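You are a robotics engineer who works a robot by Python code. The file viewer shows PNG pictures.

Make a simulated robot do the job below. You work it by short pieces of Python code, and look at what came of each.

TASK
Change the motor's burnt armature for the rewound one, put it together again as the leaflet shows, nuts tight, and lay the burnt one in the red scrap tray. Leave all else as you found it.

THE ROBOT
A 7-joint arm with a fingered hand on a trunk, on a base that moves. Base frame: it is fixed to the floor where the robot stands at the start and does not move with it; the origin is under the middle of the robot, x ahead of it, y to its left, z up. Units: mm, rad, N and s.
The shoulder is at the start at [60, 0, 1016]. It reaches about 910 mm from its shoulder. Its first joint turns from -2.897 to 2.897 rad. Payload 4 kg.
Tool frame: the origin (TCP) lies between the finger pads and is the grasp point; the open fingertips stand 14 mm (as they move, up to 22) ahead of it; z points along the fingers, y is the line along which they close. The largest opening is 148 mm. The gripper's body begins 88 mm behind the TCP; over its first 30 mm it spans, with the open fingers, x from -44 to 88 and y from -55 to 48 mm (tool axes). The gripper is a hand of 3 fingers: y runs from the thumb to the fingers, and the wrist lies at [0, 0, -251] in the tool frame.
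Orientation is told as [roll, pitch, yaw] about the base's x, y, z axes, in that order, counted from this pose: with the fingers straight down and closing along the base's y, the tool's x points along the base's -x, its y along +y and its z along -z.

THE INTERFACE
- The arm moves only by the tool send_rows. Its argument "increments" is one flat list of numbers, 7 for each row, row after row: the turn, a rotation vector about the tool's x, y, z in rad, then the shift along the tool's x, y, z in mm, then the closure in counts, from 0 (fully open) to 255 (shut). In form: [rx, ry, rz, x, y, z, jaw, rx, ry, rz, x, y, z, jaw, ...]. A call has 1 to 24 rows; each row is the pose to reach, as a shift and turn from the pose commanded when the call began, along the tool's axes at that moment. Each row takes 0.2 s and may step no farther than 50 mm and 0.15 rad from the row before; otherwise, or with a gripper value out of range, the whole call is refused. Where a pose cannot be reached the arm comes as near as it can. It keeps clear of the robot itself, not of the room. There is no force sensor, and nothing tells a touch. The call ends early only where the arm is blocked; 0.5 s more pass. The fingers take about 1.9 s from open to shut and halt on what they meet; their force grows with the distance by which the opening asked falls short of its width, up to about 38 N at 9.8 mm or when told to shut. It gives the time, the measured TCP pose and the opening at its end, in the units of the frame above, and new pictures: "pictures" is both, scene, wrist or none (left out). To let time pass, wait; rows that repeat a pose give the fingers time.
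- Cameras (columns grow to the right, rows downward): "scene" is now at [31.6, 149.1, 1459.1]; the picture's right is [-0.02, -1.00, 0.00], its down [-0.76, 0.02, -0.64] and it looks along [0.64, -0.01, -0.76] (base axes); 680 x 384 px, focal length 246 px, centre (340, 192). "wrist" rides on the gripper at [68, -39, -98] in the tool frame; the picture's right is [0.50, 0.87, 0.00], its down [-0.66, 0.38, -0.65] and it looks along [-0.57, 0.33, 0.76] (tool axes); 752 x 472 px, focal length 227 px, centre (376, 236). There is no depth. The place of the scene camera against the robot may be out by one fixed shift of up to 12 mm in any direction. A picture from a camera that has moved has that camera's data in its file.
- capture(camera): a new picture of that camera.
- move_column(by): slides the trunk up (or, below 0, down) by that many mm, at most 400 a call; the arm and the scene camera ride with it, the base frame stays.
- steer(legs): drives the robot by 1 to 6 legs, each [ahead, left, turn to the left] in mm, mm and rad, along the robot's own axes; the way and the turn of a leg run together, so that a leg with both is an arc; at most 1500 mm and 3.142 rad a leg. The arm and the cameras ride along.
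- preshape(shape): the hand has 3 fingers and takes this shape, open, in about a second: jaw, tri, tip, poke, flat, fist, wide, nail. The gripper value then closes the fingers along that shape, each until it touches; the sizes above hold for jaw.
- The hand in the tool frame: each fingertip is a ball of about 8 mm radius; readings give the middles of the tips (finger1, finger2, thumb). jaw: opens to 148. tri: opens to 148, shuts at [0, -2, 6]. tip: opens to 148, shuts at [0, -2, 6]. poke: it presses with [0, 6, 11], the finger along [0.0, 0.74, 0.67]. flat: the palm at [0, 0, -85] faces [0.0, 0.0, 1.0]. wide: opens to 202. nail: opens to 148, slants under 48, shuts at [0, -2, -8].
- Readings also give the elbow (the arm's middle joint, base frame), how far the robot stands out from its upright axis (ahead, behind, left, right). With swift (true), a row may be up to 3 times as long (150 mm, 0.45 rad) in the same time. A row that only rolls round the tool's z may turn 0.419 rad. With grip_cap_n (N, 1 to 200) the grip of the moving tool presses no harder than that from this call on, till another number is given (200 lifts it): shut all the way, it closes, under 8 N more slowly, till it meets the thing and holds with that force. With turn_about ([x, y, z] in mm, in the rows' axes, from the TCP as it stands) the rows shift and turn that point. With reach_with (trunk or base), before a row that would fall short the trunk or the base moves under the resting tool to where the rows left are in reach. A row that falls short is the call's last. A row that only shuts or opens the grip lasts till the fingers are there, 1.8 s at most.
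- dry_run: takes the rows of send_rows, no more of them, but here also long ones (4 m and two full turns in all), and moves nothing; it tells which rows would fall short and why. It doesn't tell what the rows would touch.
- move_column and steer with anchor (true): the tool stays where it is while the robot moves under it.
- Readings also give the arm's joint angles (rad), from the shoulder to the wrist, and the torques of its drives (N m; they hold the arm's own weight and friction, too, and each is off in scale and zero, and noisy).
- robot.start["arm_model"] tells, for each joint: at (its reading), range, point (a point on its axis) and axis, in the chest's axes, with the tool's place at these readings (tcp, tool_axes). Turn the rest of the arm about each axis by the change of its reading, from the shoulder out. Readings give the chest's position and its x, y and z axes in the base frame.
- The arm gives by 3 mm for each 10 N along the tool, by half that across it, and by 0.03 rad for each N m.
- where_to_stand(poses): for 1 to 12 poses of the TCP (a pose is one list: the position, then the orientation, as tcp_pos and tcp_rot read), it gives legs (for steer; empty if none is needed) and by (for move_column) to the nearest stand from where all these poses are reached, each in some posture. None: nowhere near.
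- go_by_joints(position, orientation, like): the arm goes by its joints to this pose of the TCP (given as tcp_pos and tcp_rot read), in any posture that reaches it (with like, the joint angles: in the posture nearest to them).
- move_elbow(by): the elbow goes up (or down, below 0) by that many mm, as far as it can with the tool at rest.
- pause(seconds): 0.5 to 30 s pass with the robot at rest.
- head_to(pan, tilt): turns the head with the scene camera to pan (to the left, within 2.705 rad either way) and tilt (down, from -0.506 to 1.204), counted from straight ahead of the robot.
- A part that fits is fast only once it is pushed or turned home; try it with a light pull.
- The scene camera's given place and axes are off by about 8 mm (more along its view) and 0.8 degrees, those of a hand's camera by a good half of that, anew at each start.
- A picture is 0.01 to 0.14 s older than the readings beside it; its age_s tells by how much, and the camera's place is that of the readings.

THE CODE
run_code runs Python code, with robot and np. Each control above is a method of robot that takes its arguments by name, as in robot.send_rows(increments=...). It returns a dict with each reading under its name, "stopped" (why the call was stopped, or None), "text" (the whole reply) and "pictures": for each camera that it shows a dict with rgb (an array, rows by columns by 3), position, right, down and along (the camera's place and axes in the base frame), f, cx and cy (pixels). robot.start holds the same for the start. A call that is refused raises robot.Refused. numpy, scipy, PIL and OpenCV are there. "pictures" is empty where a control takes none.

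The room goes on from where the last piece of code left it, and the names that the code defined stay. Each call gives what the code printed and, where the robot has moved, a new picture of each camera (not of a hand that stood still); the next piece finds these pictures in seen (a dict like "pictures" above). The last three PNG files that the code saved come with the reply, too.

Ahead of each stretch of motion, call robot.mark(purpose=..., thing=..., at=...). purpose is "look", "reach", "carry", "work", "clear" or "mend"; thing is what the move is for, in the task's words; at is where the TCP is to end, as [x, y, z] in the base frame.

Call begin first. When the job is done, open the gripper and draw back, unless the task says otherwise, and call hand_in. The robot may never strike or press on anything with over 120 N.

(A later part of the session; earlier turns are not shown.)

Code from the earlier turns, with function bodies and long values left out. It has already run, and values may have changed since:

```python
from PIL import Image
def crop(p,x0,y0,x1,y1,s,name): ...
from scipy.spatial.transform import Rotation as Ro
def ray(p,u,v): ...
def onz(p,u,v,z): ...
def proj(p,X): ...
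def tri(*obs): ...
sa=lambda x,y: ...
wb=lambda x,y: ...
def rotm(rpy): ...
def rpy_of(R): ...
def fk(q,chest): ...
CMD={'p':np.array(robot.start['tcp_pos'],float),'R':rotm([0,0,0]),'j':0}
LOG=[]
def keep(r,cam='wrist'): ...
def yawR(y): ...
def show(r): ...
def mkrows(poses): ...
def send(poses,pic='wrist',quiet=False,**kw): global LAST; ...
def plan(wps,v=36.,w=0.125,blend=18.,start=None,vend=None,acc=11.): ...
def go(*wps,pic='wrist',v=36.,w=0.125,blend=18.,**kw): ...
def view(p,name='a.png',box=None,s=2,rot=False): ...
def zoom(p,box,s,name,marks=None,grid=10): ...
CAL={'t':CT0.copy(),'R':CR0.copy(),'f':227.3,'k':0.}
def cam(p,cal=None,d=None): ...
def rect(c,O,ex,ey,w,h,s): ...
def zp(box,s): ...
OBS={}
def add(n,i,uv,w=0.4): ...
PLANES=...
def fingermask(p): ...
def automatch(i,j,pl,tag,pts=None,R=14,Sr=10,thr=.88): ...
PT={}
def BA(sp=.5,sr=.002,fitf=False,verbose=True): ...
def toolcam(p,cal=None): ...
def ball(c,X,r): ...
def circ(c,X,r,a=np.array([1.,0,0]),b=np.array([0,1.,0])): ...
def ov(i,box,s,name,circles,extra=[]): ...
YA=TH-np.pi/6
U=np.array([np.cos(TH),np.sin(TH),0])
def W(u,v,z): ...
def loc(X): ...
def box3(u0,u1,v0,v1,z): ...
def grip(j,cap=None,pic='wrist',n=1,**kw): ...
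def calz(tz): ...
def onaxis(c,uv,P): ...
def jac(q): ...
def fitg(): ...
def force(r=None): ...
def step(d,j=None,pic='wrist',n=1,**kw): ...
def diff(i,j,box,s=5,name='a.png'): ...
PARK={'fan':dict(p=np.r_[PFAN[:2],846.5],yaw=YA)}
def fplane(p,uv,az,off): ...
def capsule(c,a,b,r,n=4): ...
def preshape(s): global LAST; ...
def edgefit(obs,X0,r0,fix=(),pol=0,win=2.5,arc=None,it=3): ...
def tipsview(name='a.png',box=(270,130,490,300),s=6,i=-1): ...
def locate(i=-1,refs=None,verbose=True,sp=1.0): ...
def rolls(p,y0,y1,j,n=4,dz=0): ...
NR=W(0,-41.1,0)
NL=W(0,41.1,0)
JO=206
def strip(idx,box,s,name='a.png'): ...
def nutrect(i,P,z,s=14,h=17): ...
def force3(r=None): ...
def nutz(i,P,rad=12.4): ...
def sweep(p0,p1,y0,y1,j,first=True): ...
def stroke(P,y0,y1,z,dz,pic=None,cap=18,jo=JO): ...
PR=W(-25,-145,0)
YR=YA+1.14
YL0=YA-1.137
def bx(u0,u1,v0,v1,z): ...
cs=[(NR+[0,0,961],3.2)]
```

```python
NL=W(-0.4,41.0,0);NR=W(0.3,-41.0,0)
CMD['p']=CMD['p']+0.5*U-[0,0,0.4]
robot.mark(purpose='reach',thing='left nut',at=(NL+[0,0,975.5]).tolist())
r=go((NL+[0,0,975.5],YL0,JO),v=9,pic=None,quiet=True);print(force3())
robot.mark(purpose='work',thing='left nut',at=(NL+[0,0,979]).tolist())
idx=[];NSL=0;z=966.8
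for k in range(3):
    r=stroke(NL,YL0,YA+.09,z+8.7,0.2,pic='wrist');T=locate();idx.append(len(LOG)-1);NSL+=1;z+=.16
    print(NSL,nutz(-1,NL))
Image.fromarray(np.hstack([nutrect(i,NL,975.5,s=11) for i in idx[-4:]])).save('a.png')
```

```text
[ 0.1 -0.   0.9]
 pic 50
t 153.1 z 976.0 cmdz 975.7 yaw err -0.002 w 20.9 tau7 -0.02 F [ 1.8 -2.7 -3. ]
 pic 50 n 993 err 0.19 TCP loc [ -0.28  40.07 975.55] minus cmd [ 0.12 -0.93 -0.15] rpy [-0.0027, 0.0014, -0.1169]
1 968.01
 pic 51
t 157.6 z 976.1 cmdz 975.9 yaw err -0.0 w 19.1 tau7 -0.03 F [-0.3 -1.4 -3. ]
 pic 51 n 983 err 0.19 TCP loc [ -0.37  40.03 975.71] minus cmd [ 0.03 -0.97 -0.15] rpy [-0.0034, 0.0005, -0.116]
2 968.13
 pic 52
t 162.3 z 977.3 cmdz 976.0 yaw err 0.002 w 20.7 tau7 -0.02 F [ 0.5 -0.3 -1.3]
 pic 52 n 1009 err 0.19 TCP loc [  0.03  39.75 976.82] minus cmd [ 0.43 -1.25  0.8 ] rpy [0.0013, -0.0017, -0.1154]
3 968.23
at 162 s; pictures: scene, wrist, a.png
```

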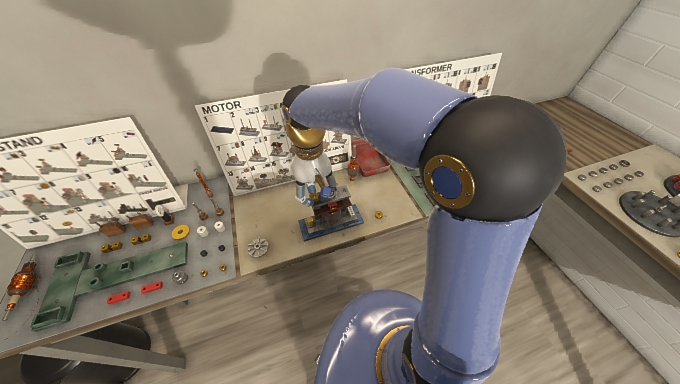

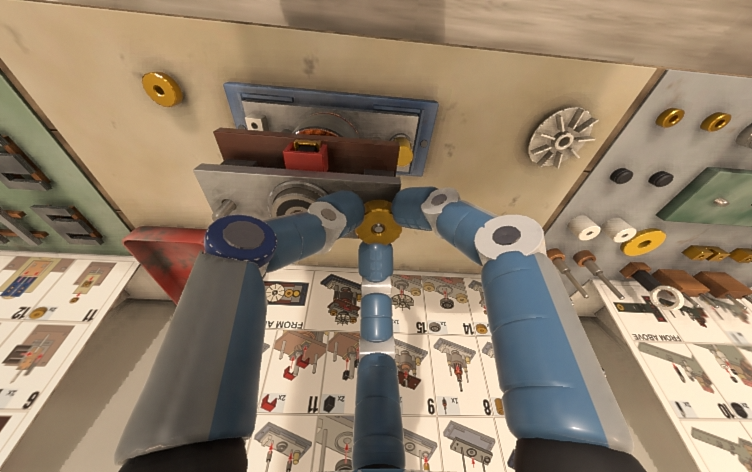

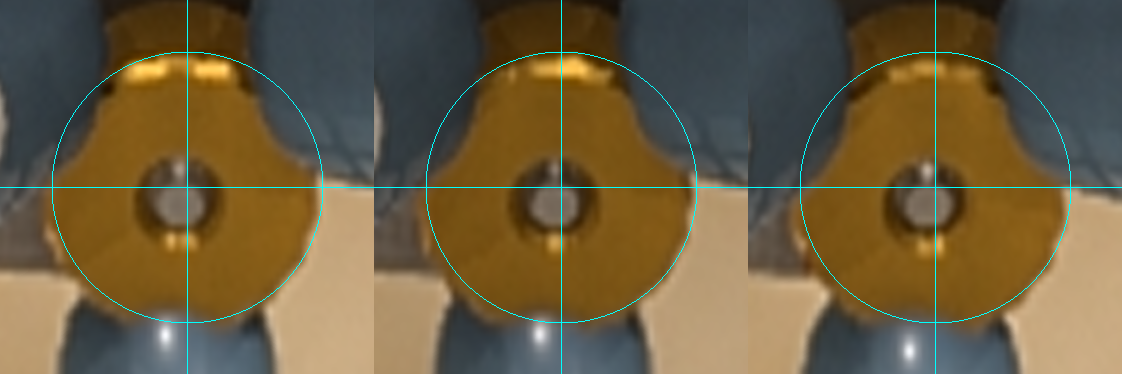

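```python
NL=W(-0.2,40.4,0)
for k in range(22):
    pull=NSL>=17
    r=stroke(NL,YL0,YA+.09,z+8.5,2.2 if pull else 0.2,pic='wrist' if(pull or k%5==4) else None);NSL+=1;z+=.16
    if pull or k%5==4:
        T=locate(verbose=False);idx.append(len(LOG)-1);zn=nutz(-1,NL);print(NSL,zn,round(T[2]-CMD['p'][2],2))
        if pull and force3()[2]>-2.5 and T[2]-CMD['p'][2]>-.7: break
Image.fromarray(np.hstack([nutrect(i,NL,975.5,s=11) for i in idx[-4:]])).save('a.png')
```

```text
t 166.7 z 976.8 cmdz 976.0 yaw err 0.006 w 20.1 tau7 0.02 F [ 0.2  0.  -2.4]
t 171.2 z 977.1 cmdz 976.1 yaw err -0.001 w 21.4 tau7 0.0 F [ 2.6 -0.4  0.3]
t 175.7 z 977.0 cmdz 976.3 yaw err 0.004 w 19.8 tau7 -0.04 F [-0.6 -2.9 -2.9]
t 180.3 z 977.3 cmdz 976.5 yaw err 0.005 w 20.8 tau7 0.05 F [-0.2 -0.6 -3. ]
 pic 53
t 184.7 z 977.5 cmdz 976.6 yaw err 0.001 w 20.7 tau7 -0.03 F [-0.7 -0.1 -2.9]
8 968.84 0.55
t 189.2 z 977.5 cmdz 976.8 yaw err 0.006 w 22.2 tau7 -0.02 F [-0.1 -0.9 -2.5]
t 193.1 z 977.2 cmdz 976.9 yaw err -0.0 w 21.1 tau7 0.0 F [ 0.7  0.1 -2.6]
t 197.2 z 977.7 cmdz 977.1 yaw err 0.001 w 20.0 tau7 -0.03 F [ 0.3  0.2 -1.5]
t 201.2 z 978.6 cmdz 977.3 yaw err -0.001 w 18.6 tau7 -0.03 F [ 0.1 -0.3 -2.2]
 pic 54
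t 205.3 z 978.9 cmdz 977.4 yaw err 0.001 w 21.9 tau7 -0.04 F [ 3.  -0.  -2.3]
13 968.94 1.1
t 209.8 z 979.1 cmdz 977.6 yaw err 0.004 w 21.6 tau7 -0.06 F [-0.8  2.7 -1.1]
t 213.9 z 978.3 cmdz 977.7 yaw err 0.001 w 22.9 tau7 -0.07 F [ 2.7  0.5 -2.4]
t 217.5 z 978.5 cmdz 977.9 yaw err 0.005 w 21.1 tau7 0.02 F [ 0.2 -0.2 -2.6]
t 221.9 z 978.1 cmdz 978.1 yaw err 0.005 w 19.1 tau7 0.01 F [-0.3 -0.3 -2.8]
 pic 55
t 226.4 z 979.7 cmdz 980.2 yaw err -0.0 w 20.3 tau7 -0.02 F [-0.1  1.4 -6.7]
18 969.67 -0.75
 pic 56
t 230.5 z 980.1 cmdz 980.4 yaw err 0.002 w 18.7 tau7 0.0 F [ 0.2  0.1 -5. ]
19 970.49 -0.5
 pic 57
t 234.9 z 980.1 cmdz 980.5 yaw err 0.004 w 20.3 tau7 0.02 F [-0.2  0.4 -4.4]
20 970.46 -0.07
 pic 58
t 239.4 z 980.2 cmdz 980.7 yaw err 0.001 w 20.3 tau7 0.03 F [-1.   2.2 -5. ]
21 970.74 -0.11
 pic 59
t 243.5 z 983.4 cmdz 980.9 yaw err 0.001 w 21.0 tau7 0.05 F [-0.1 -0.2  0.3]
22 974.84 2.32
at 244 s; pictures: scene, wrist, a.png
```

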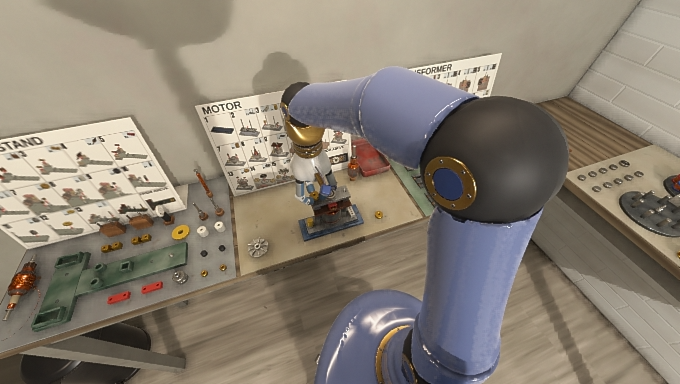

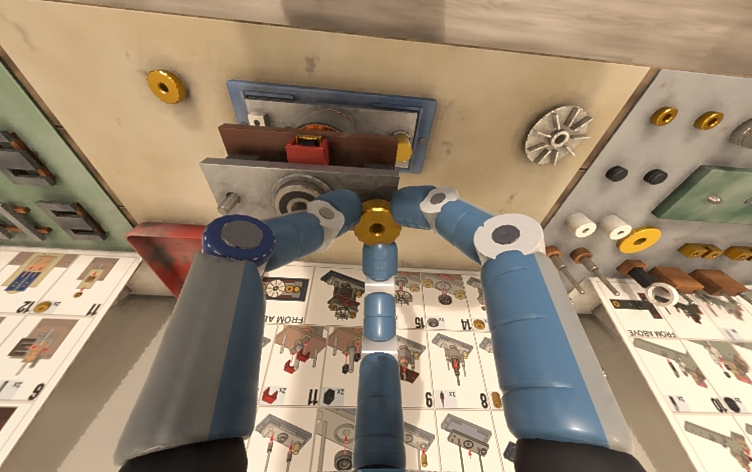

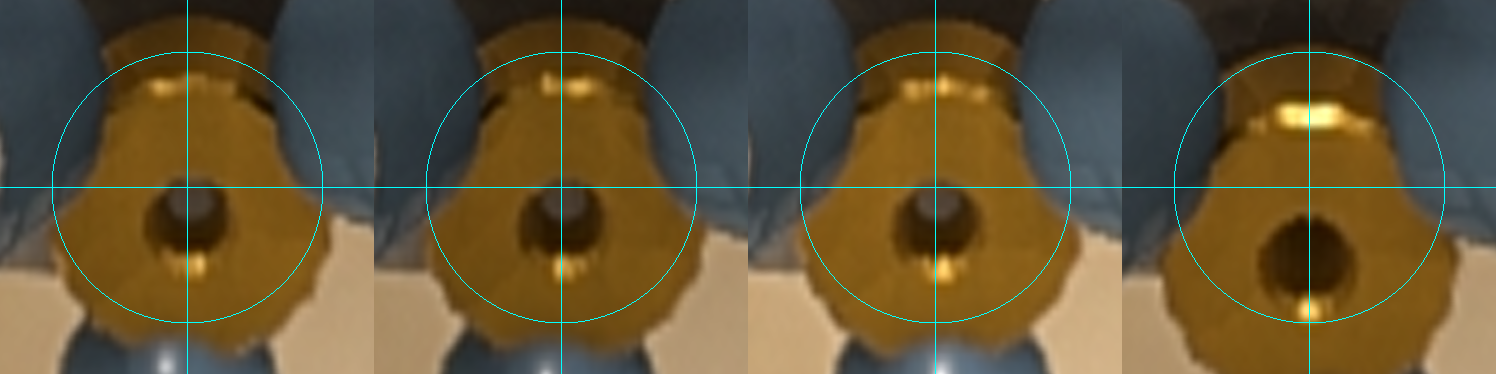

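```python
def resync(i=-1,k=1.):
    p=LOG[i];CMD['p']=CMD['p']+k*(p['T']-p['cp'])
resync(k=.9)
PL=W(-25,140,0);YL=YA+.09
robot.mark(purpose='carry',thing='left nut',at=(PL+[0,0,841]).tolist())
r=go((NL+[0,0,1004],YL,255,8),(W(-15,122,1004),YL,255),(PL+[0,0,868],YL,255),(PL+[0,0,840.5],YL,255,6),blend=40);print(force3());locate()
strip([59,-1],(310,150,450,280),6)
```

```text
t 247.2 pos [361.4, 300.0, 839.8] rot [0.001, -0.004, -0.116] w 21.1 stop None 
 cmd [361.5 300.6 840.5] [0.0, 0.0, -0.115] 255.0 tips [[13.8, 8.4, 4.8], [-14.3, 7.7, 5.3], [0.1, -18.2, 5.5]] 
 q [-0.518, 0.466, 0.325, 1.951, -0.215, 0.754, -0.487] tau [0.06, -12.53, 1.19, -5.17, -0.03, -0.03, 0.02]
 pic 60
[-0.   0.  -1.1]
 pic 60 n 139 err 0.58 TCP loc [-25.82 139.39 840.19] minus cmd [-0.82 -0.61 -0.31] rpy [-0.0007, -0.0029, -0.1171]
at 247 s; pictures: scene, wrist, a.png
```

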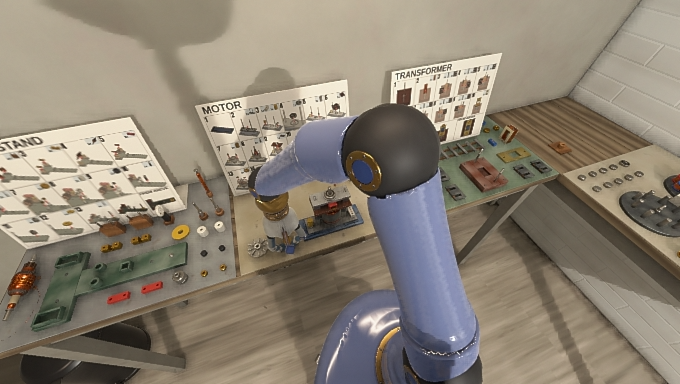

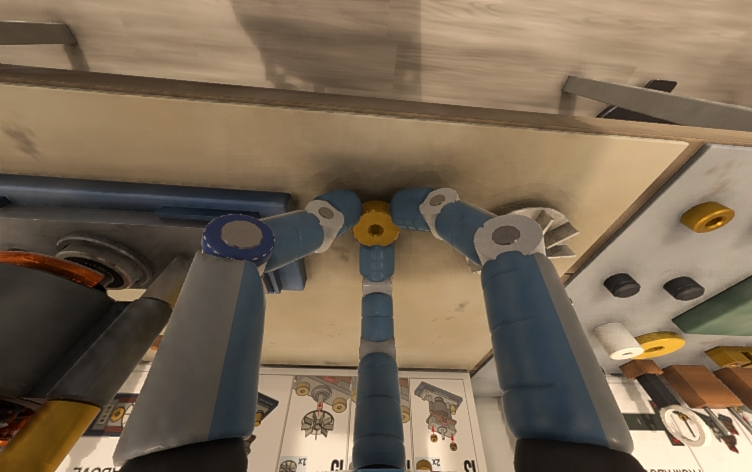

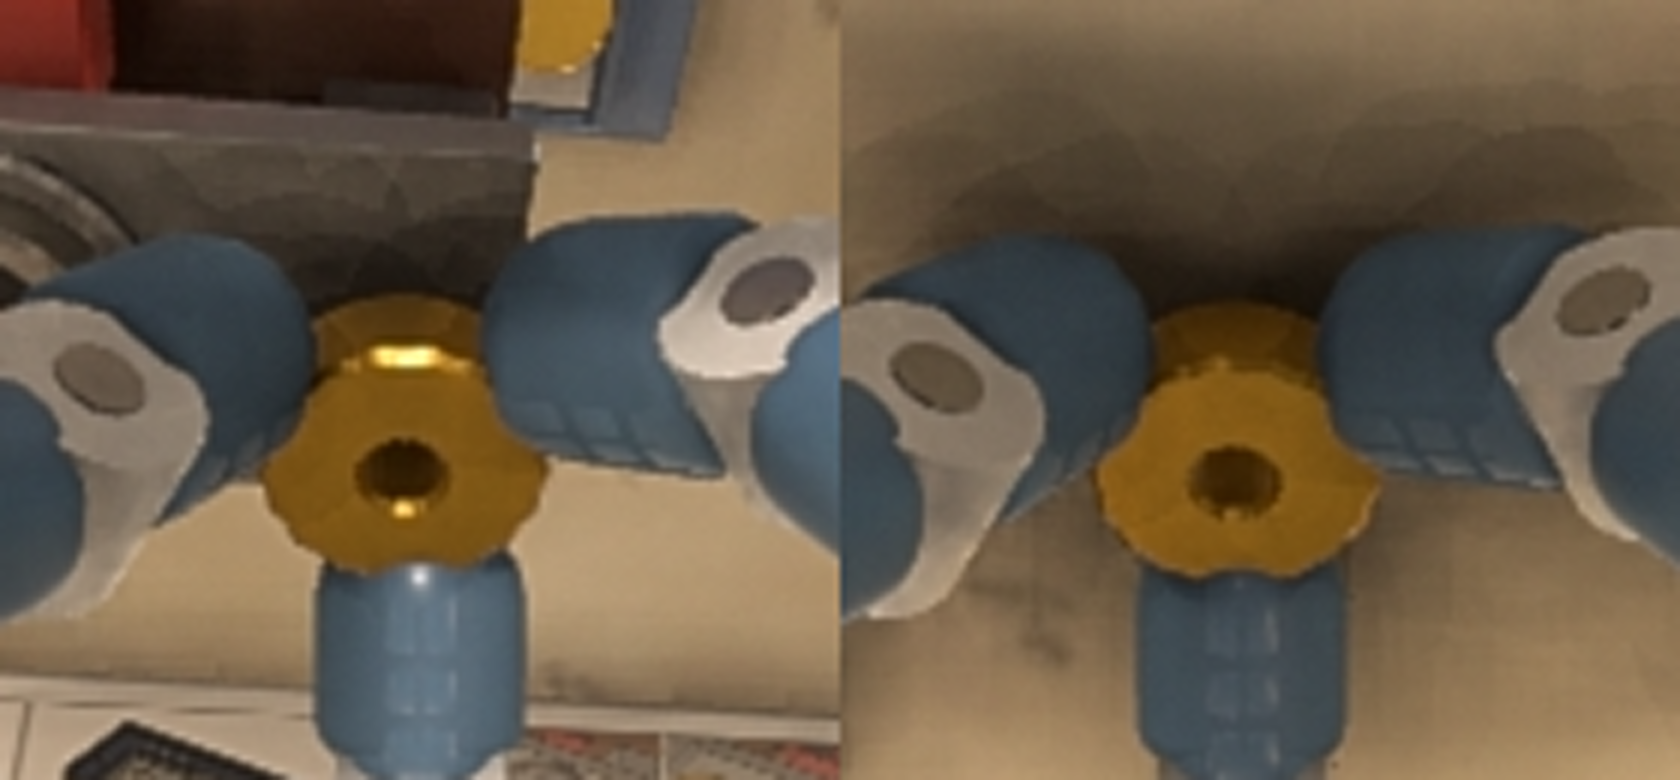

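```python
r=step([0,0,-2.5]);print(force3());locate()
strip([-2,-1],(310,150,450,280),6)
```

```text
t 247.7 pos [359.9, 301.1, 838.4] rot [0.001, -0.005, -0.115] w 21.3 stop None 
 cmd [361.5 300.6 838. ] [0.0, 0.0, -0.115] 255.0 tips [[13.8, 8.4, 4.8], [-14.3, 7.7, 5.3], [0.4, -17.1, 4.8]] 
 q [-0.52, 0.468, 0.325, 1.953, -0.216, 0.749, -0.485] tau [-0.74, -10.55, 1.2, -3.38, 0.11, 0.19, 0.02]
 pic 61
 Fz (4.3, array([1.45, 0.1 , 1.61]))
[1.3 0.2 3.5]
 pic 61 n 139 err 0.54 TCP loc [-25.77 139.64 839.07] minus cmd [-0.77 -0.36  1.07] rpy [0.0009, -0.0054, -0.117]
at 248 s; pictures: scene, wrist, a.png
```

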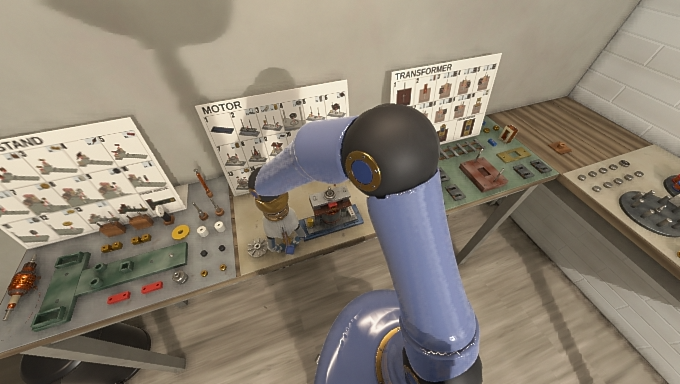

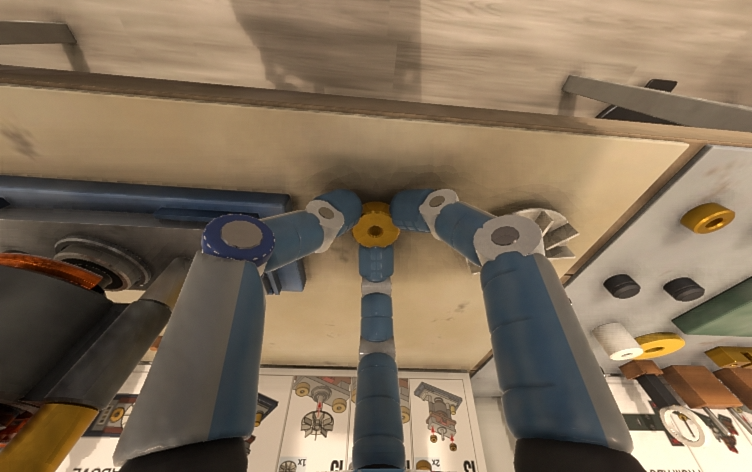

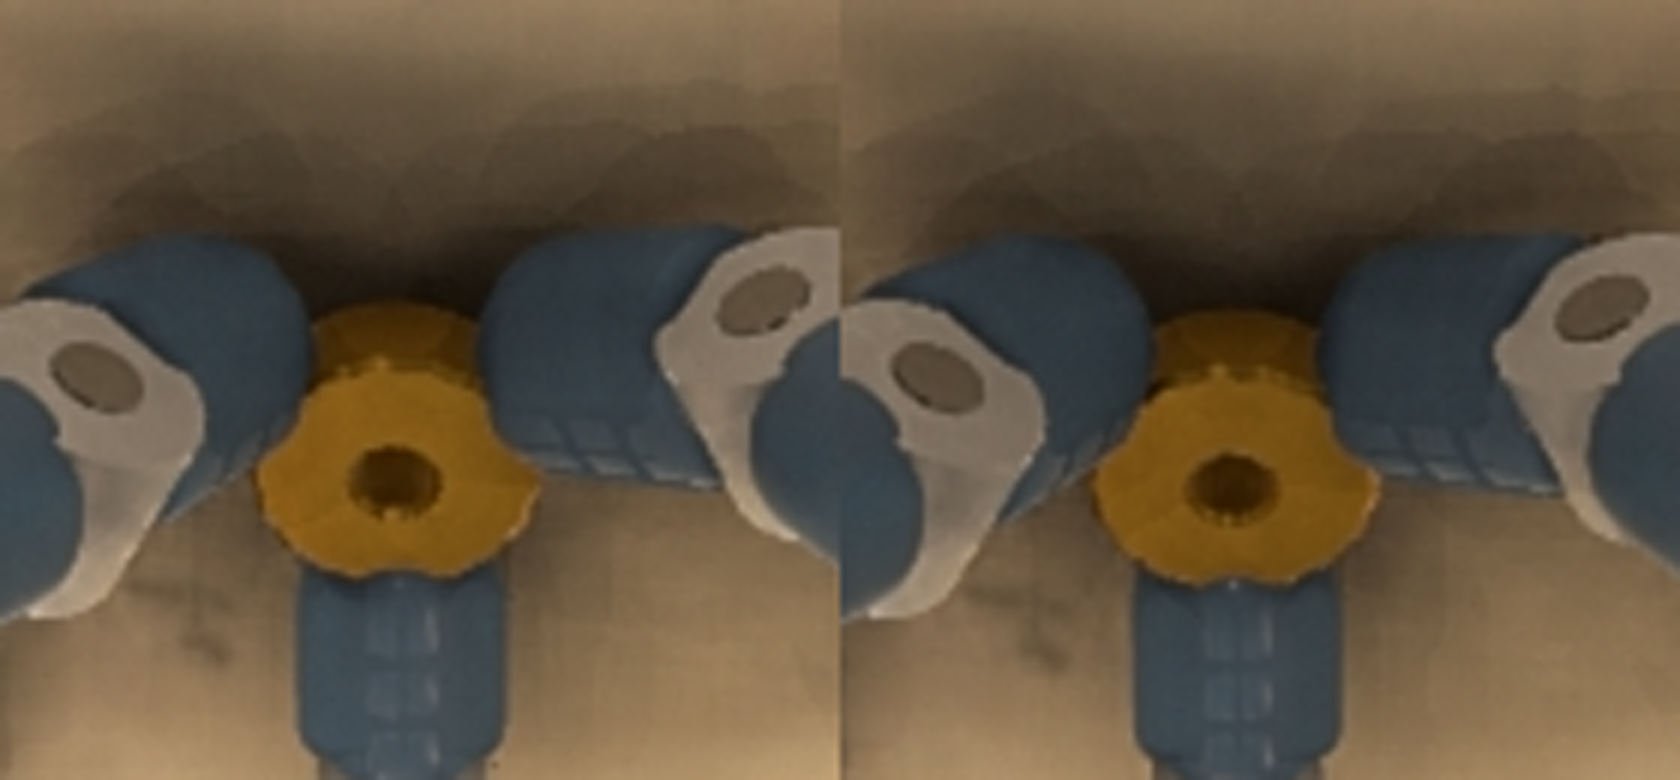

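```python
robot.mark(purpose='clear',thing='left nut',at=(PL+[0,0,872]).tolist())
r=send([(PL+[0,0,839.8],CMD['R'],200)]);locate()
r=go((PL+[0,0,872],YL,200),v=18,quiet=True);locate()
PARK['nutL']=dict(p=PL+[0,0,840],yaw=YL,img=len(LOG)-1)
strip([-3,-2,-1],(320,140,440,270),5)
p,e,n=edgefit([(len(LOG)-1,[(-110,110)]),(len(LOG)-2,[(-110,-50),(-25,25),(50,110)])],PL+[0,0,838],12.3,win=3);print(loc(p[:3]),p[3],e,n)
```

```text
t 248.7 pos [359.7, 301.4, 838.7] rot [0.001, -0.003, -0.115] w 29.1 stop None 
 cmd [361.5 300.6 839.8] [0.0, 0.0, -0.115] 200 tips [[17.8, 9.5, 5.5], [-20.5, 9.1, 6.4], [0.1, -22.8, 6.4]] 
 q [-0.52, 0.468, 0.325, 1.951, -0.215, 0.752, -0.485] tau [0.24, -12.24, 1.16, -5.08, -0.04, 0.06, -0.01]
 pic 62
 pic 62 n 142 err 0.57 TCP loc [-26.23 140.03 839.64] minus cmd [-1.23  0.03 -0.16] rpy [-0.0001, -0.0032, -0.1171]
 pic 63
 pic 63 n 269 err 0.46 TCP loc [-24.05 139.43 870.29] minus cmd [ 0.95 -0.57 -1.71] rpy [0.0006, -0.0036, -0.1166]
[-25.27 139.19 840.3 ] 12.118845127562698 0.21 98
at 250 s; pictures: scene, wrist, a.png
```

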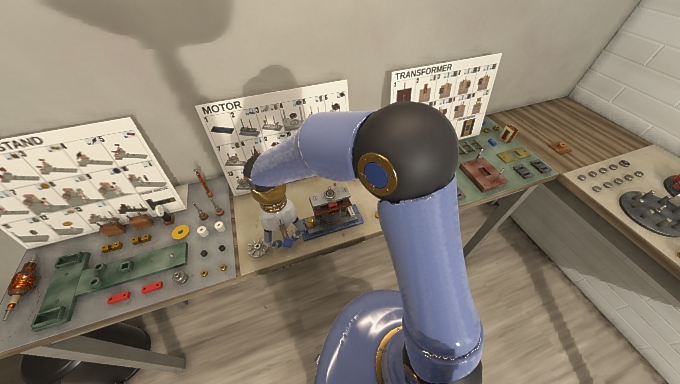

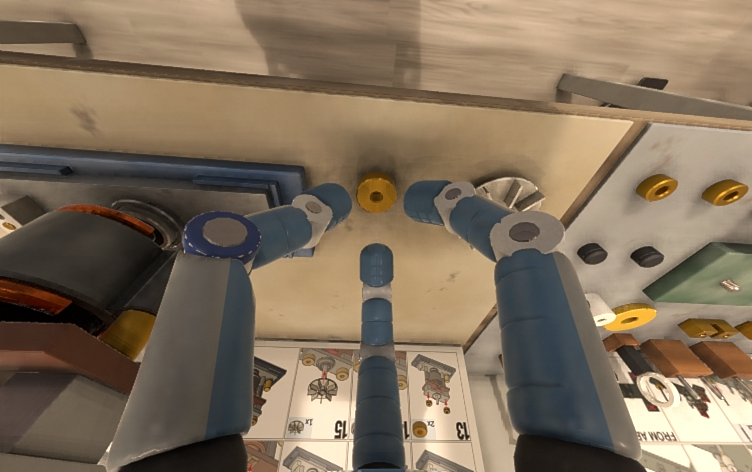

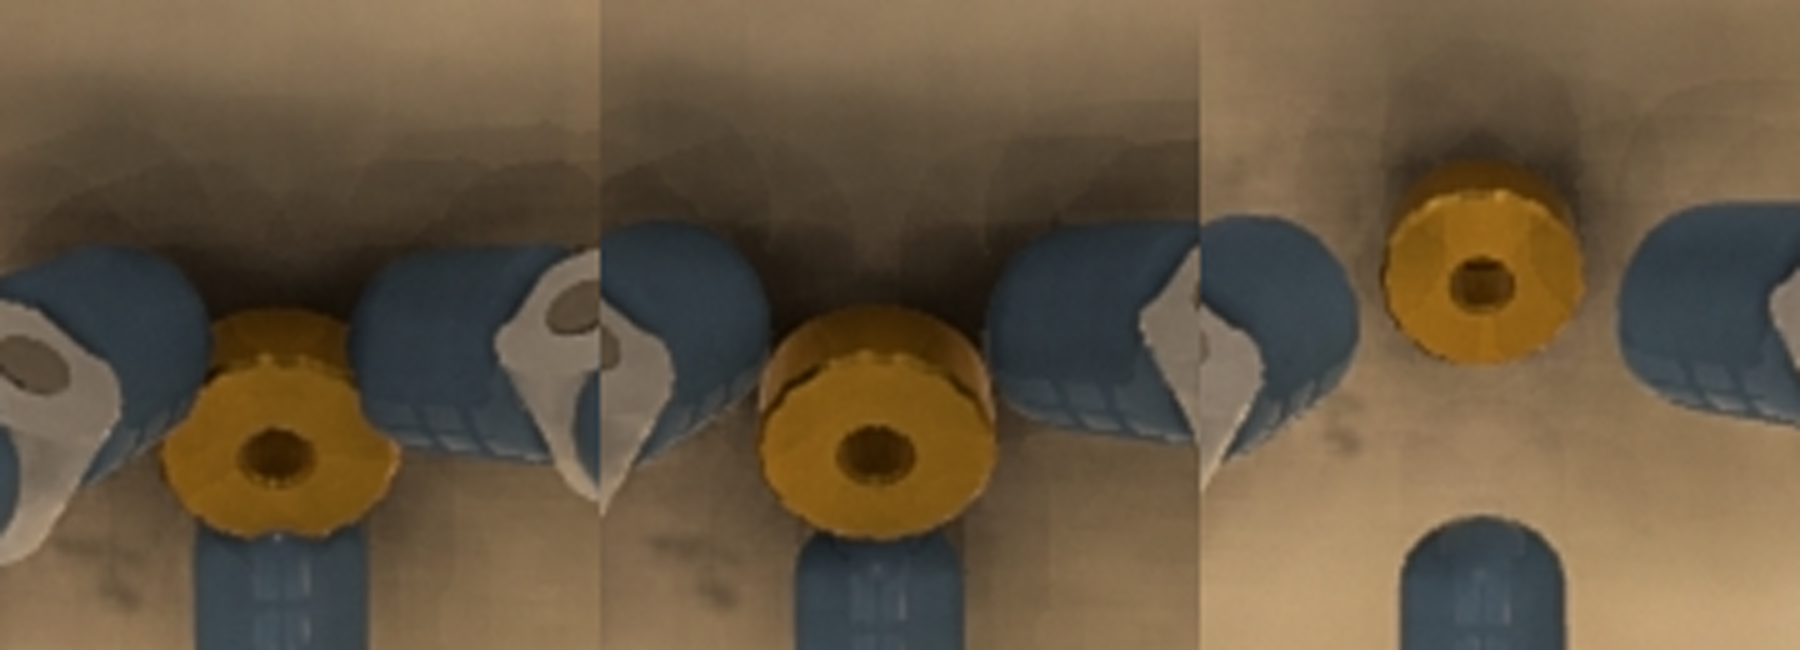

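```python
ZM=825.7
zoom(LOG[59],(195,110,410,215),7,'a.png')
zoom(LOG[20],(350,115,545,185),8,'b.png')
zoom(LOG[6],(180,112,345,160),9,'c.png')
```

```text
at 250 s; pictures: a.png, b.png, c.png
```

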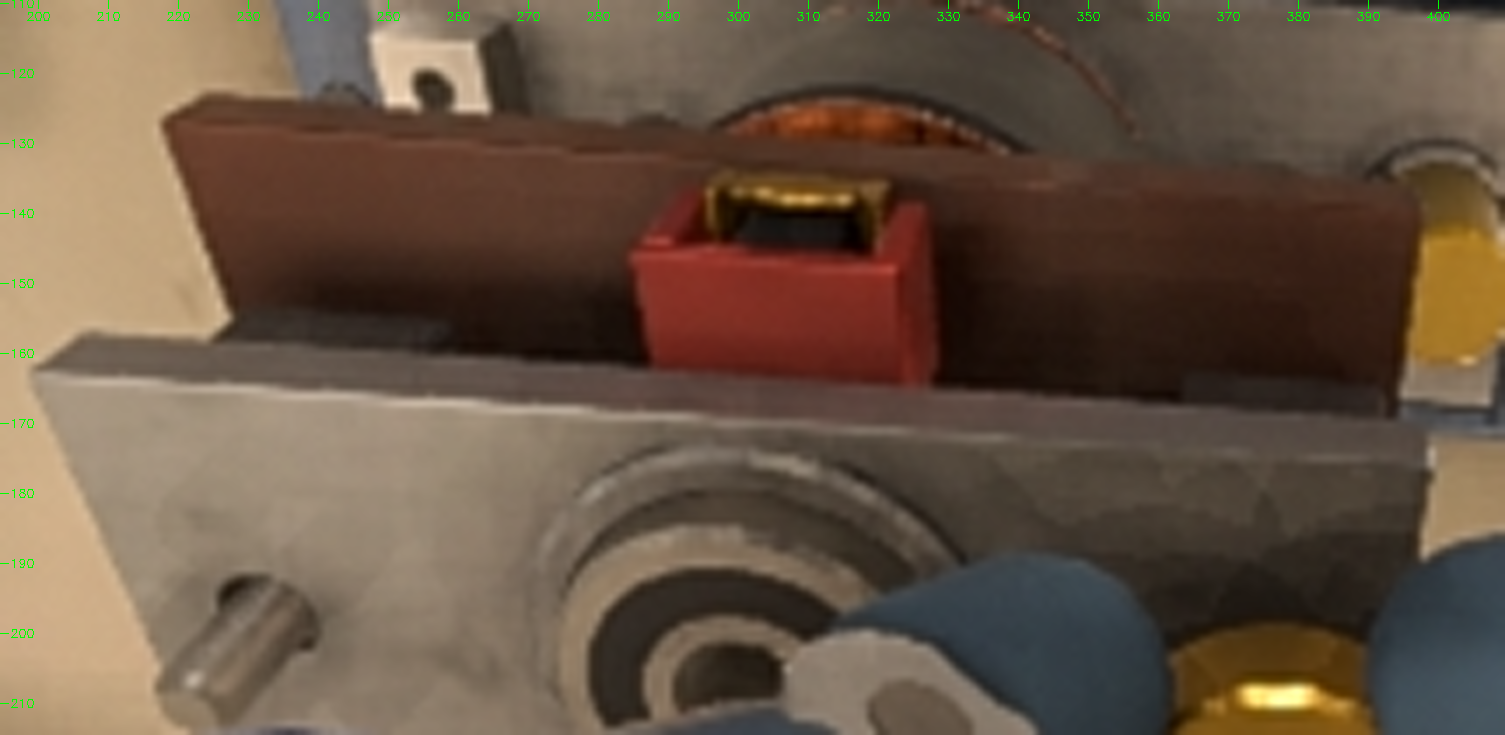

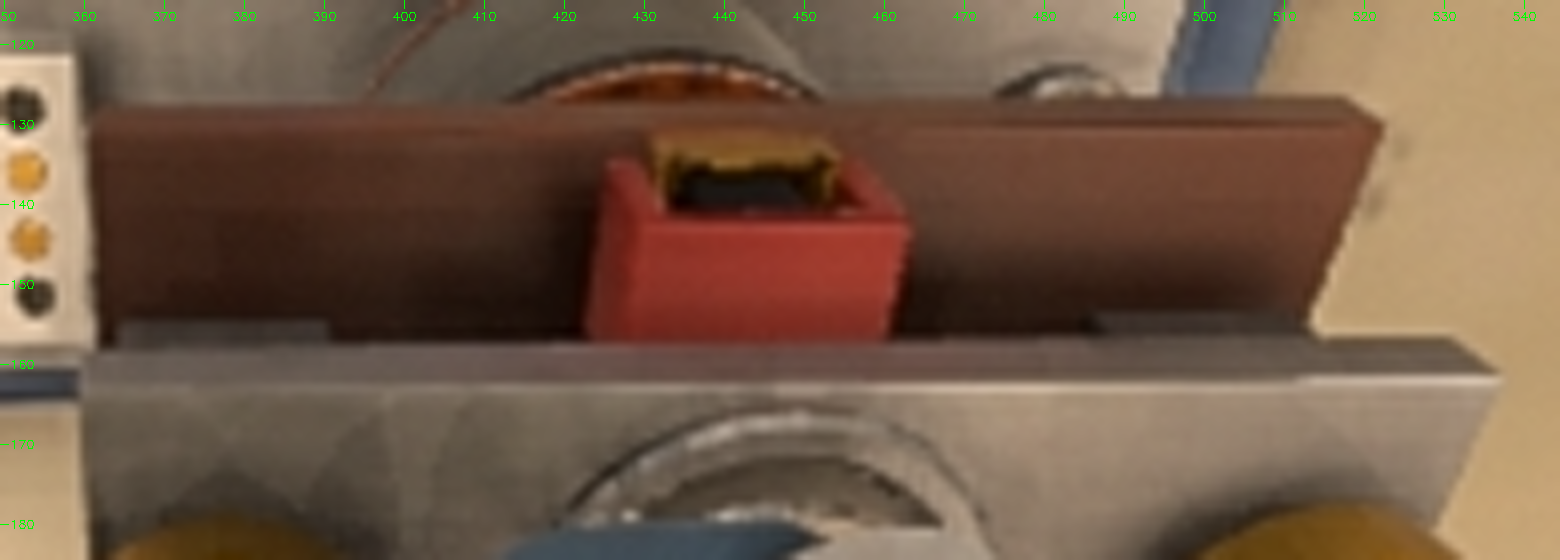

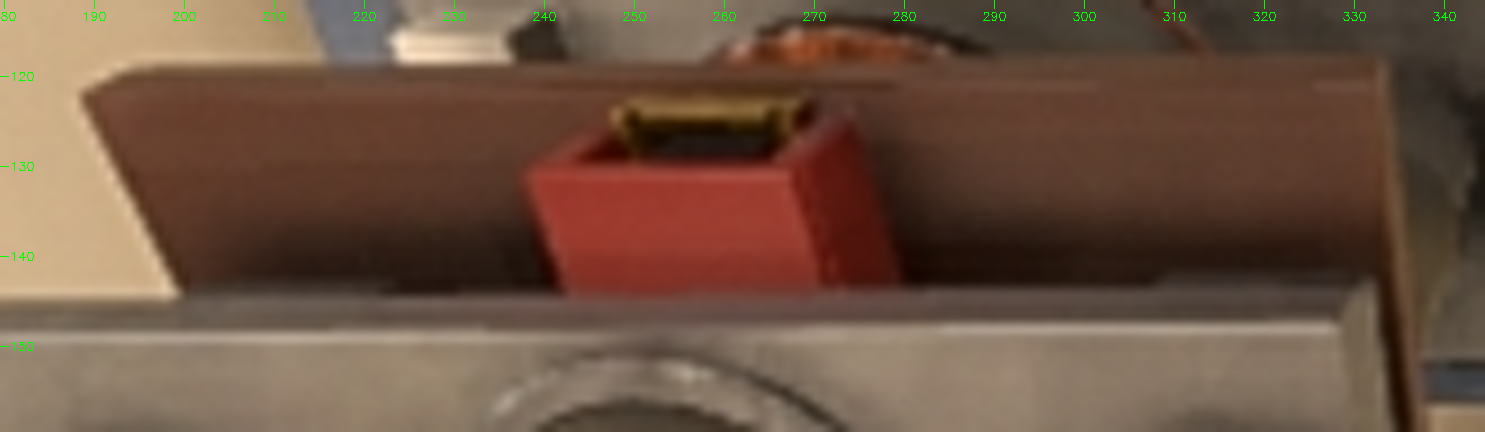

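```python
a=zp((195,110),7);b=zp((350,115),8);c6=zp((180,112),9)
def T3(name,*o):
    X,e=tri(*[(cam(LOG[i]),*uv) for i,uv in o]);print(name,loc(X),np.abs(e).max());return X
locate(6,verbose=False);locate(20,verbose=False)
T3('plate FR top',(59,a(162,125)),(20,b(91,130)),(6,c6(80,95)))
T3('plate FL top',(59,a(1421,209)),(20,b(1385,126)),(6,c6(1378,85)))
T3('plate FR bot',(59,a(207,93)),(20,b(95,105)),(6,c6(135,66)))
T3('plate FL bot',(59,a(1410,181)),(20,b(1347,97)),(6,c6(1385,60)))
T3('cap R top',(59,a(630,255)),(20,b(642,222)),(6,c6(523,170)))
T3('cap L top',(59,a(897,265)),(20,b(911,222)),(6,c6(790,168)))
T3('cap R bot',(59,a(685,189)),(20,b(610,160)))
T3('cap L bot',(59,a(931,203)),(20,b(865,159)),(6,c6(852,113)))
T3('brass R bot',(59,a(722,172)),(20,b(645,133)),(6,c6(625,97)))
T3('brass L bot',(59,a(890,180)),(20,b(822,132)),(6,c6(810,96)))
T3('br FR top',(59,a(32,371)),(20,b(77,388)))
T3('br FL top',(59,a(1434,465)),(20,b(1503,376)),(6,c6(1337,325)))
T3('br FR bot',(59,a(88,332)),(20,b(82,346)))
T3('br FL bot',(59,a(1426,421)),(20,b(1452,337)),(6,c6(1372,282)))
T3('foot R out',(59,a(250,307)),(20,b(122,321)))
T3('foot R in',(59,a(452,318)),(20,b(329,319)))
T3('foot L in',(59,a(1183,373)),(20,b(1090,313)))
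T3('stud R top',(59,a(187,697)),(49,zp((295,130),7)(270,1090)))
zoom(LOG[49],(320,135,430,200),12,'a.png')
```

```text
plate FR top [-29.33 -51.59 937.56] 1.6
plate FL top [-29.63  51.35 935.7 ] 1.7
plate FR bot [-29.47 -51.62 929.99] 1.0
plate FL bot [-30.02  50.99 929.56] 2.0
cap R top [-27.48 -10.47 952.17] 1.5
cap L top [-27.64   9.47 951.71] 1.4
cap R bot [-27.95 -10.52 939.34] 0.5
cap L bot [-27.92   9.81 938.17] 1.0
brass R bot [-29.21  -7.7  937.72] 0.9
brass L bot [-29.19   6.35 936.97] 1.0
br FR top [-19.51 -51.83 963.33] 1.1
br FL top [-19.84  51.21 962.19] 0.8
br FR bot [-19.57 -51.8  956.09] 1.2
br FL bot [-19.49  52.05 953.36] 2.0
foot R out [-14.74 -49.52 938.61] 0.9
foot R in [-15.27 -32.2  939.17] 0.5
foot L in [-16.04  30.92 940.12] 0.2
stud R top [  0.33 -41.73 975.44] 0.2
at 250 s; pictures: a.png
```

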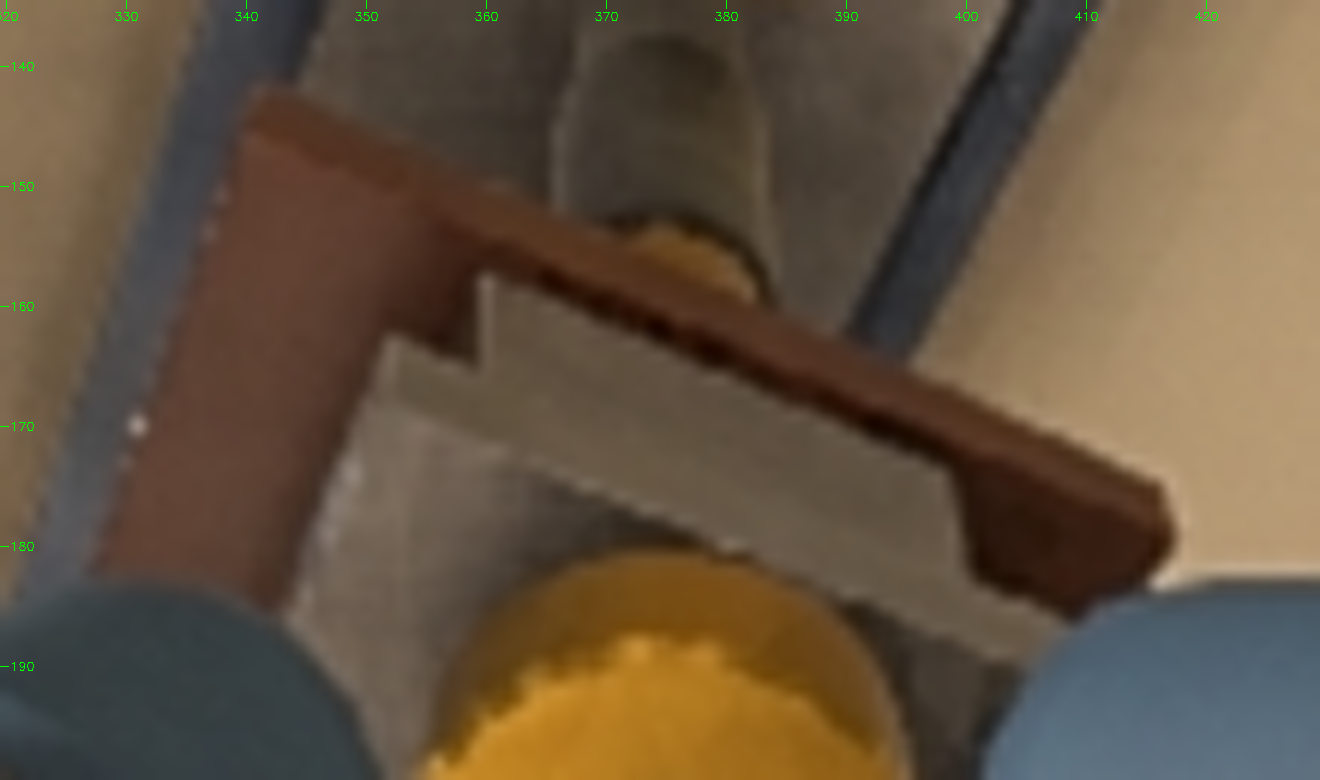

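```python
YB=YA+0.026;GB=W(-9,14.7,0)
robot.mark(purpose='reach',thing='top bracket',at=(GB+[0,0,964]).tolist())
r=go((W(-22,135,985),YB,170),(W(-12,60,1028),YB,120),(GB+[0,0,1022],YB,120),(GB+[0,0,984],YB,120,14),blend=35);locate()
c=cam(LOG[-1]);Rt=LOG[-1]['Rt'];print([loc(LOG[-1]['T']+Rt@t) for t in LOG[-1]['tips']])
tipsview(box=(230,110,500,300))
```

```text
t 253.0 pos [413.9, 187.1, 983.8] rot [-0.005, -0.001, -0.18] w 77.7 stop None 
 cmd [415.99 186.64 984.  ] [0.0, 0.0, -0.179] 120.0 tips [[40.0, 24.4, 6.0], [-41.2, 23.3, 6.2], [-0.2, -47.2, 5.3]] 
 q [-0.248, 0.178, 0.267, 1.85, -0.056, 1.122, -0.855] tau [-0.48, -9.18, 0.69, -6.46, -0.02, -0.04, 0.03]
 pic 64
 pic 64 n 1576 err 0.17 TCP loc [-10.47  15.07 982.37] minus cmd [-1.47  0.37 -1.63] rpy [-0.0038, -0.0016, -0.1804]
[array([-33.9 ,  55.62, 976.21]), array([ 36.86,  15.77, 976.15]), array([-32.9 , -26.48, 977.25])]
at 253 s; pictures: scene, wrist, a.png
```

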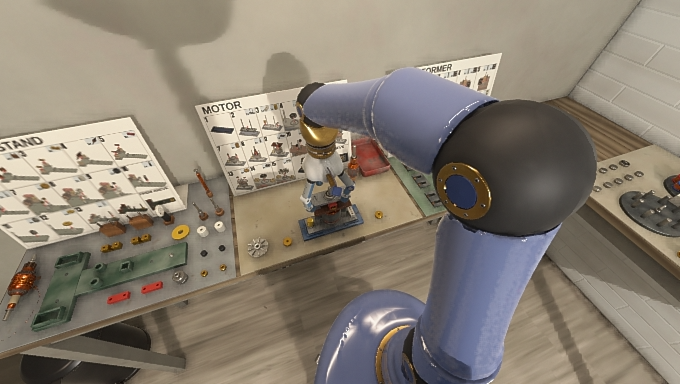

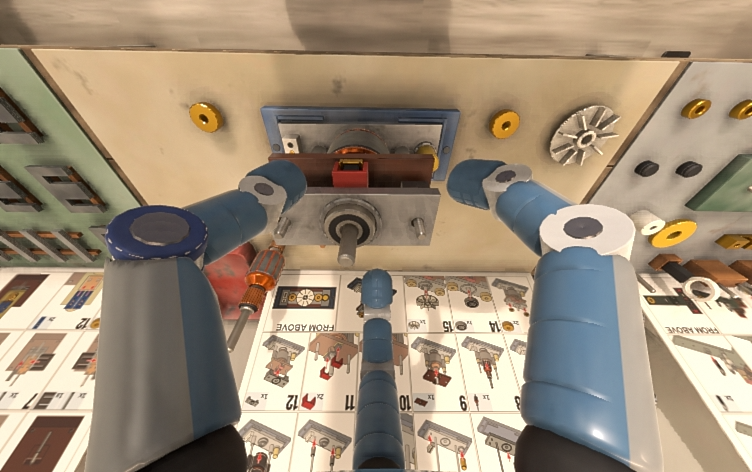

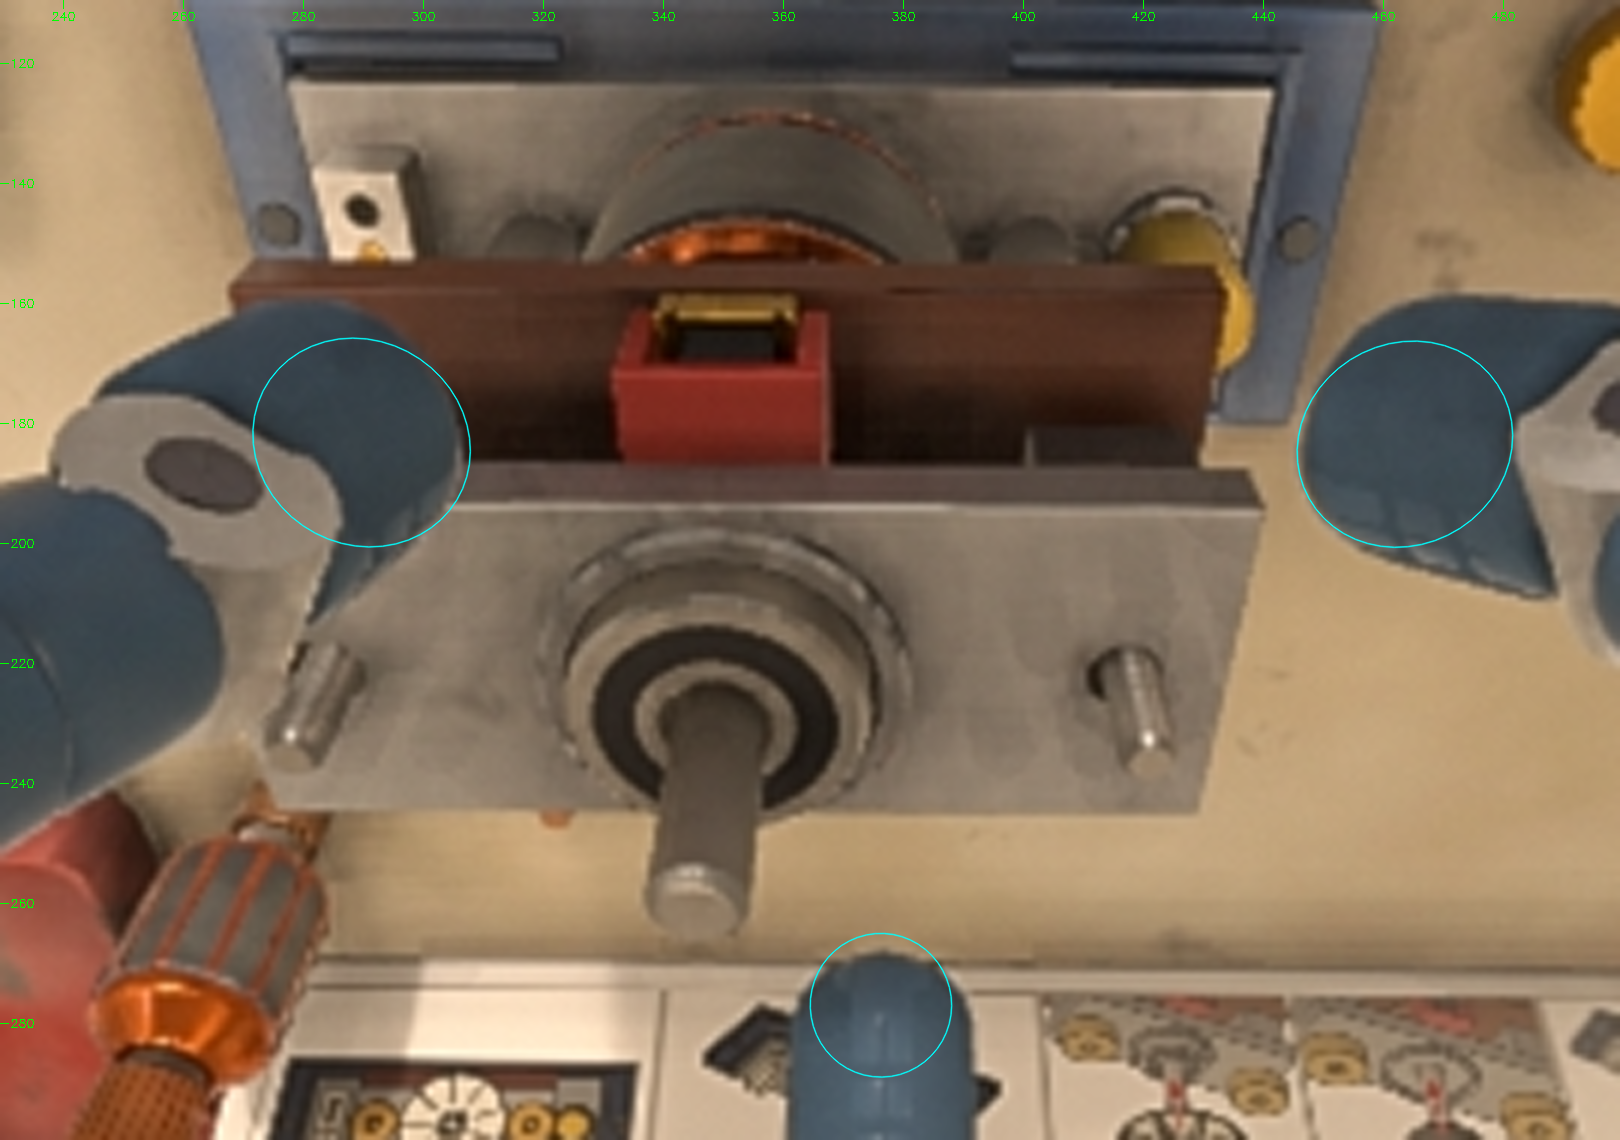

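```python
def resync(i=-1,k=1.):
    p=LOG[i];CMD['p']=CMD['p']+k*(p['T']-p['cp'])
    dv=Ro.from_matrix(p['Rt']@p['cR'].T).as_rotvec();CMD['R']=Ro.from_rotvec(k*dv).as_matrix()@CMD['R']
def tipsloc(i=-1): 
    p=LOG[i];return np.array([loc(p['T']+p['Rt']@t) for t in p['tips']])
resync(k=.9)
r=go((GB+[0,0,963.8],YB,120),v=9,pic=None,quiet=True);print(force3())
r=grip(255,12);print(force3());locate();print(tipsloc())
tipsview(box=(230,130,500,320))
```

```text
[ 0.3  0.1 -0.2]
t 255.6 pos [415.3, 185.9, 963.7] rot [0.005, 0.0, -0.181] w 48.0 stop None 
 cmd [415.99 186.64 963.8 ] [0.0, 0.0, -0.179] 255 tips [[28.6, 17.4, 6.7], [-32.4, 18.2, 5.8], [0.2, -29.7, 5.4]] 
 q [-0.244, 0.201, 0.265, 1.881, -0.054, 1.065, -0.859] tau [-0.29, -9.56, 0.83, -7.4, 0.1, -0.54, -0.05]
 pic 65
[-1.8 -1.8 -0.1]
 pic 65 n 1359 err 0.21 TCP loc [ -8.86  13.9  964.11] minus cmd [ 0.14 -0.8   0.31] rpy [0.0041, 0.0005, -0.1818]
[[-25.59  42.92 957.5 ]
 [ 28.3   14.33 958.37]
 [-23.29 -12.04 958.59]]
at 256 s; pictures: scene, wrist, a.png
```

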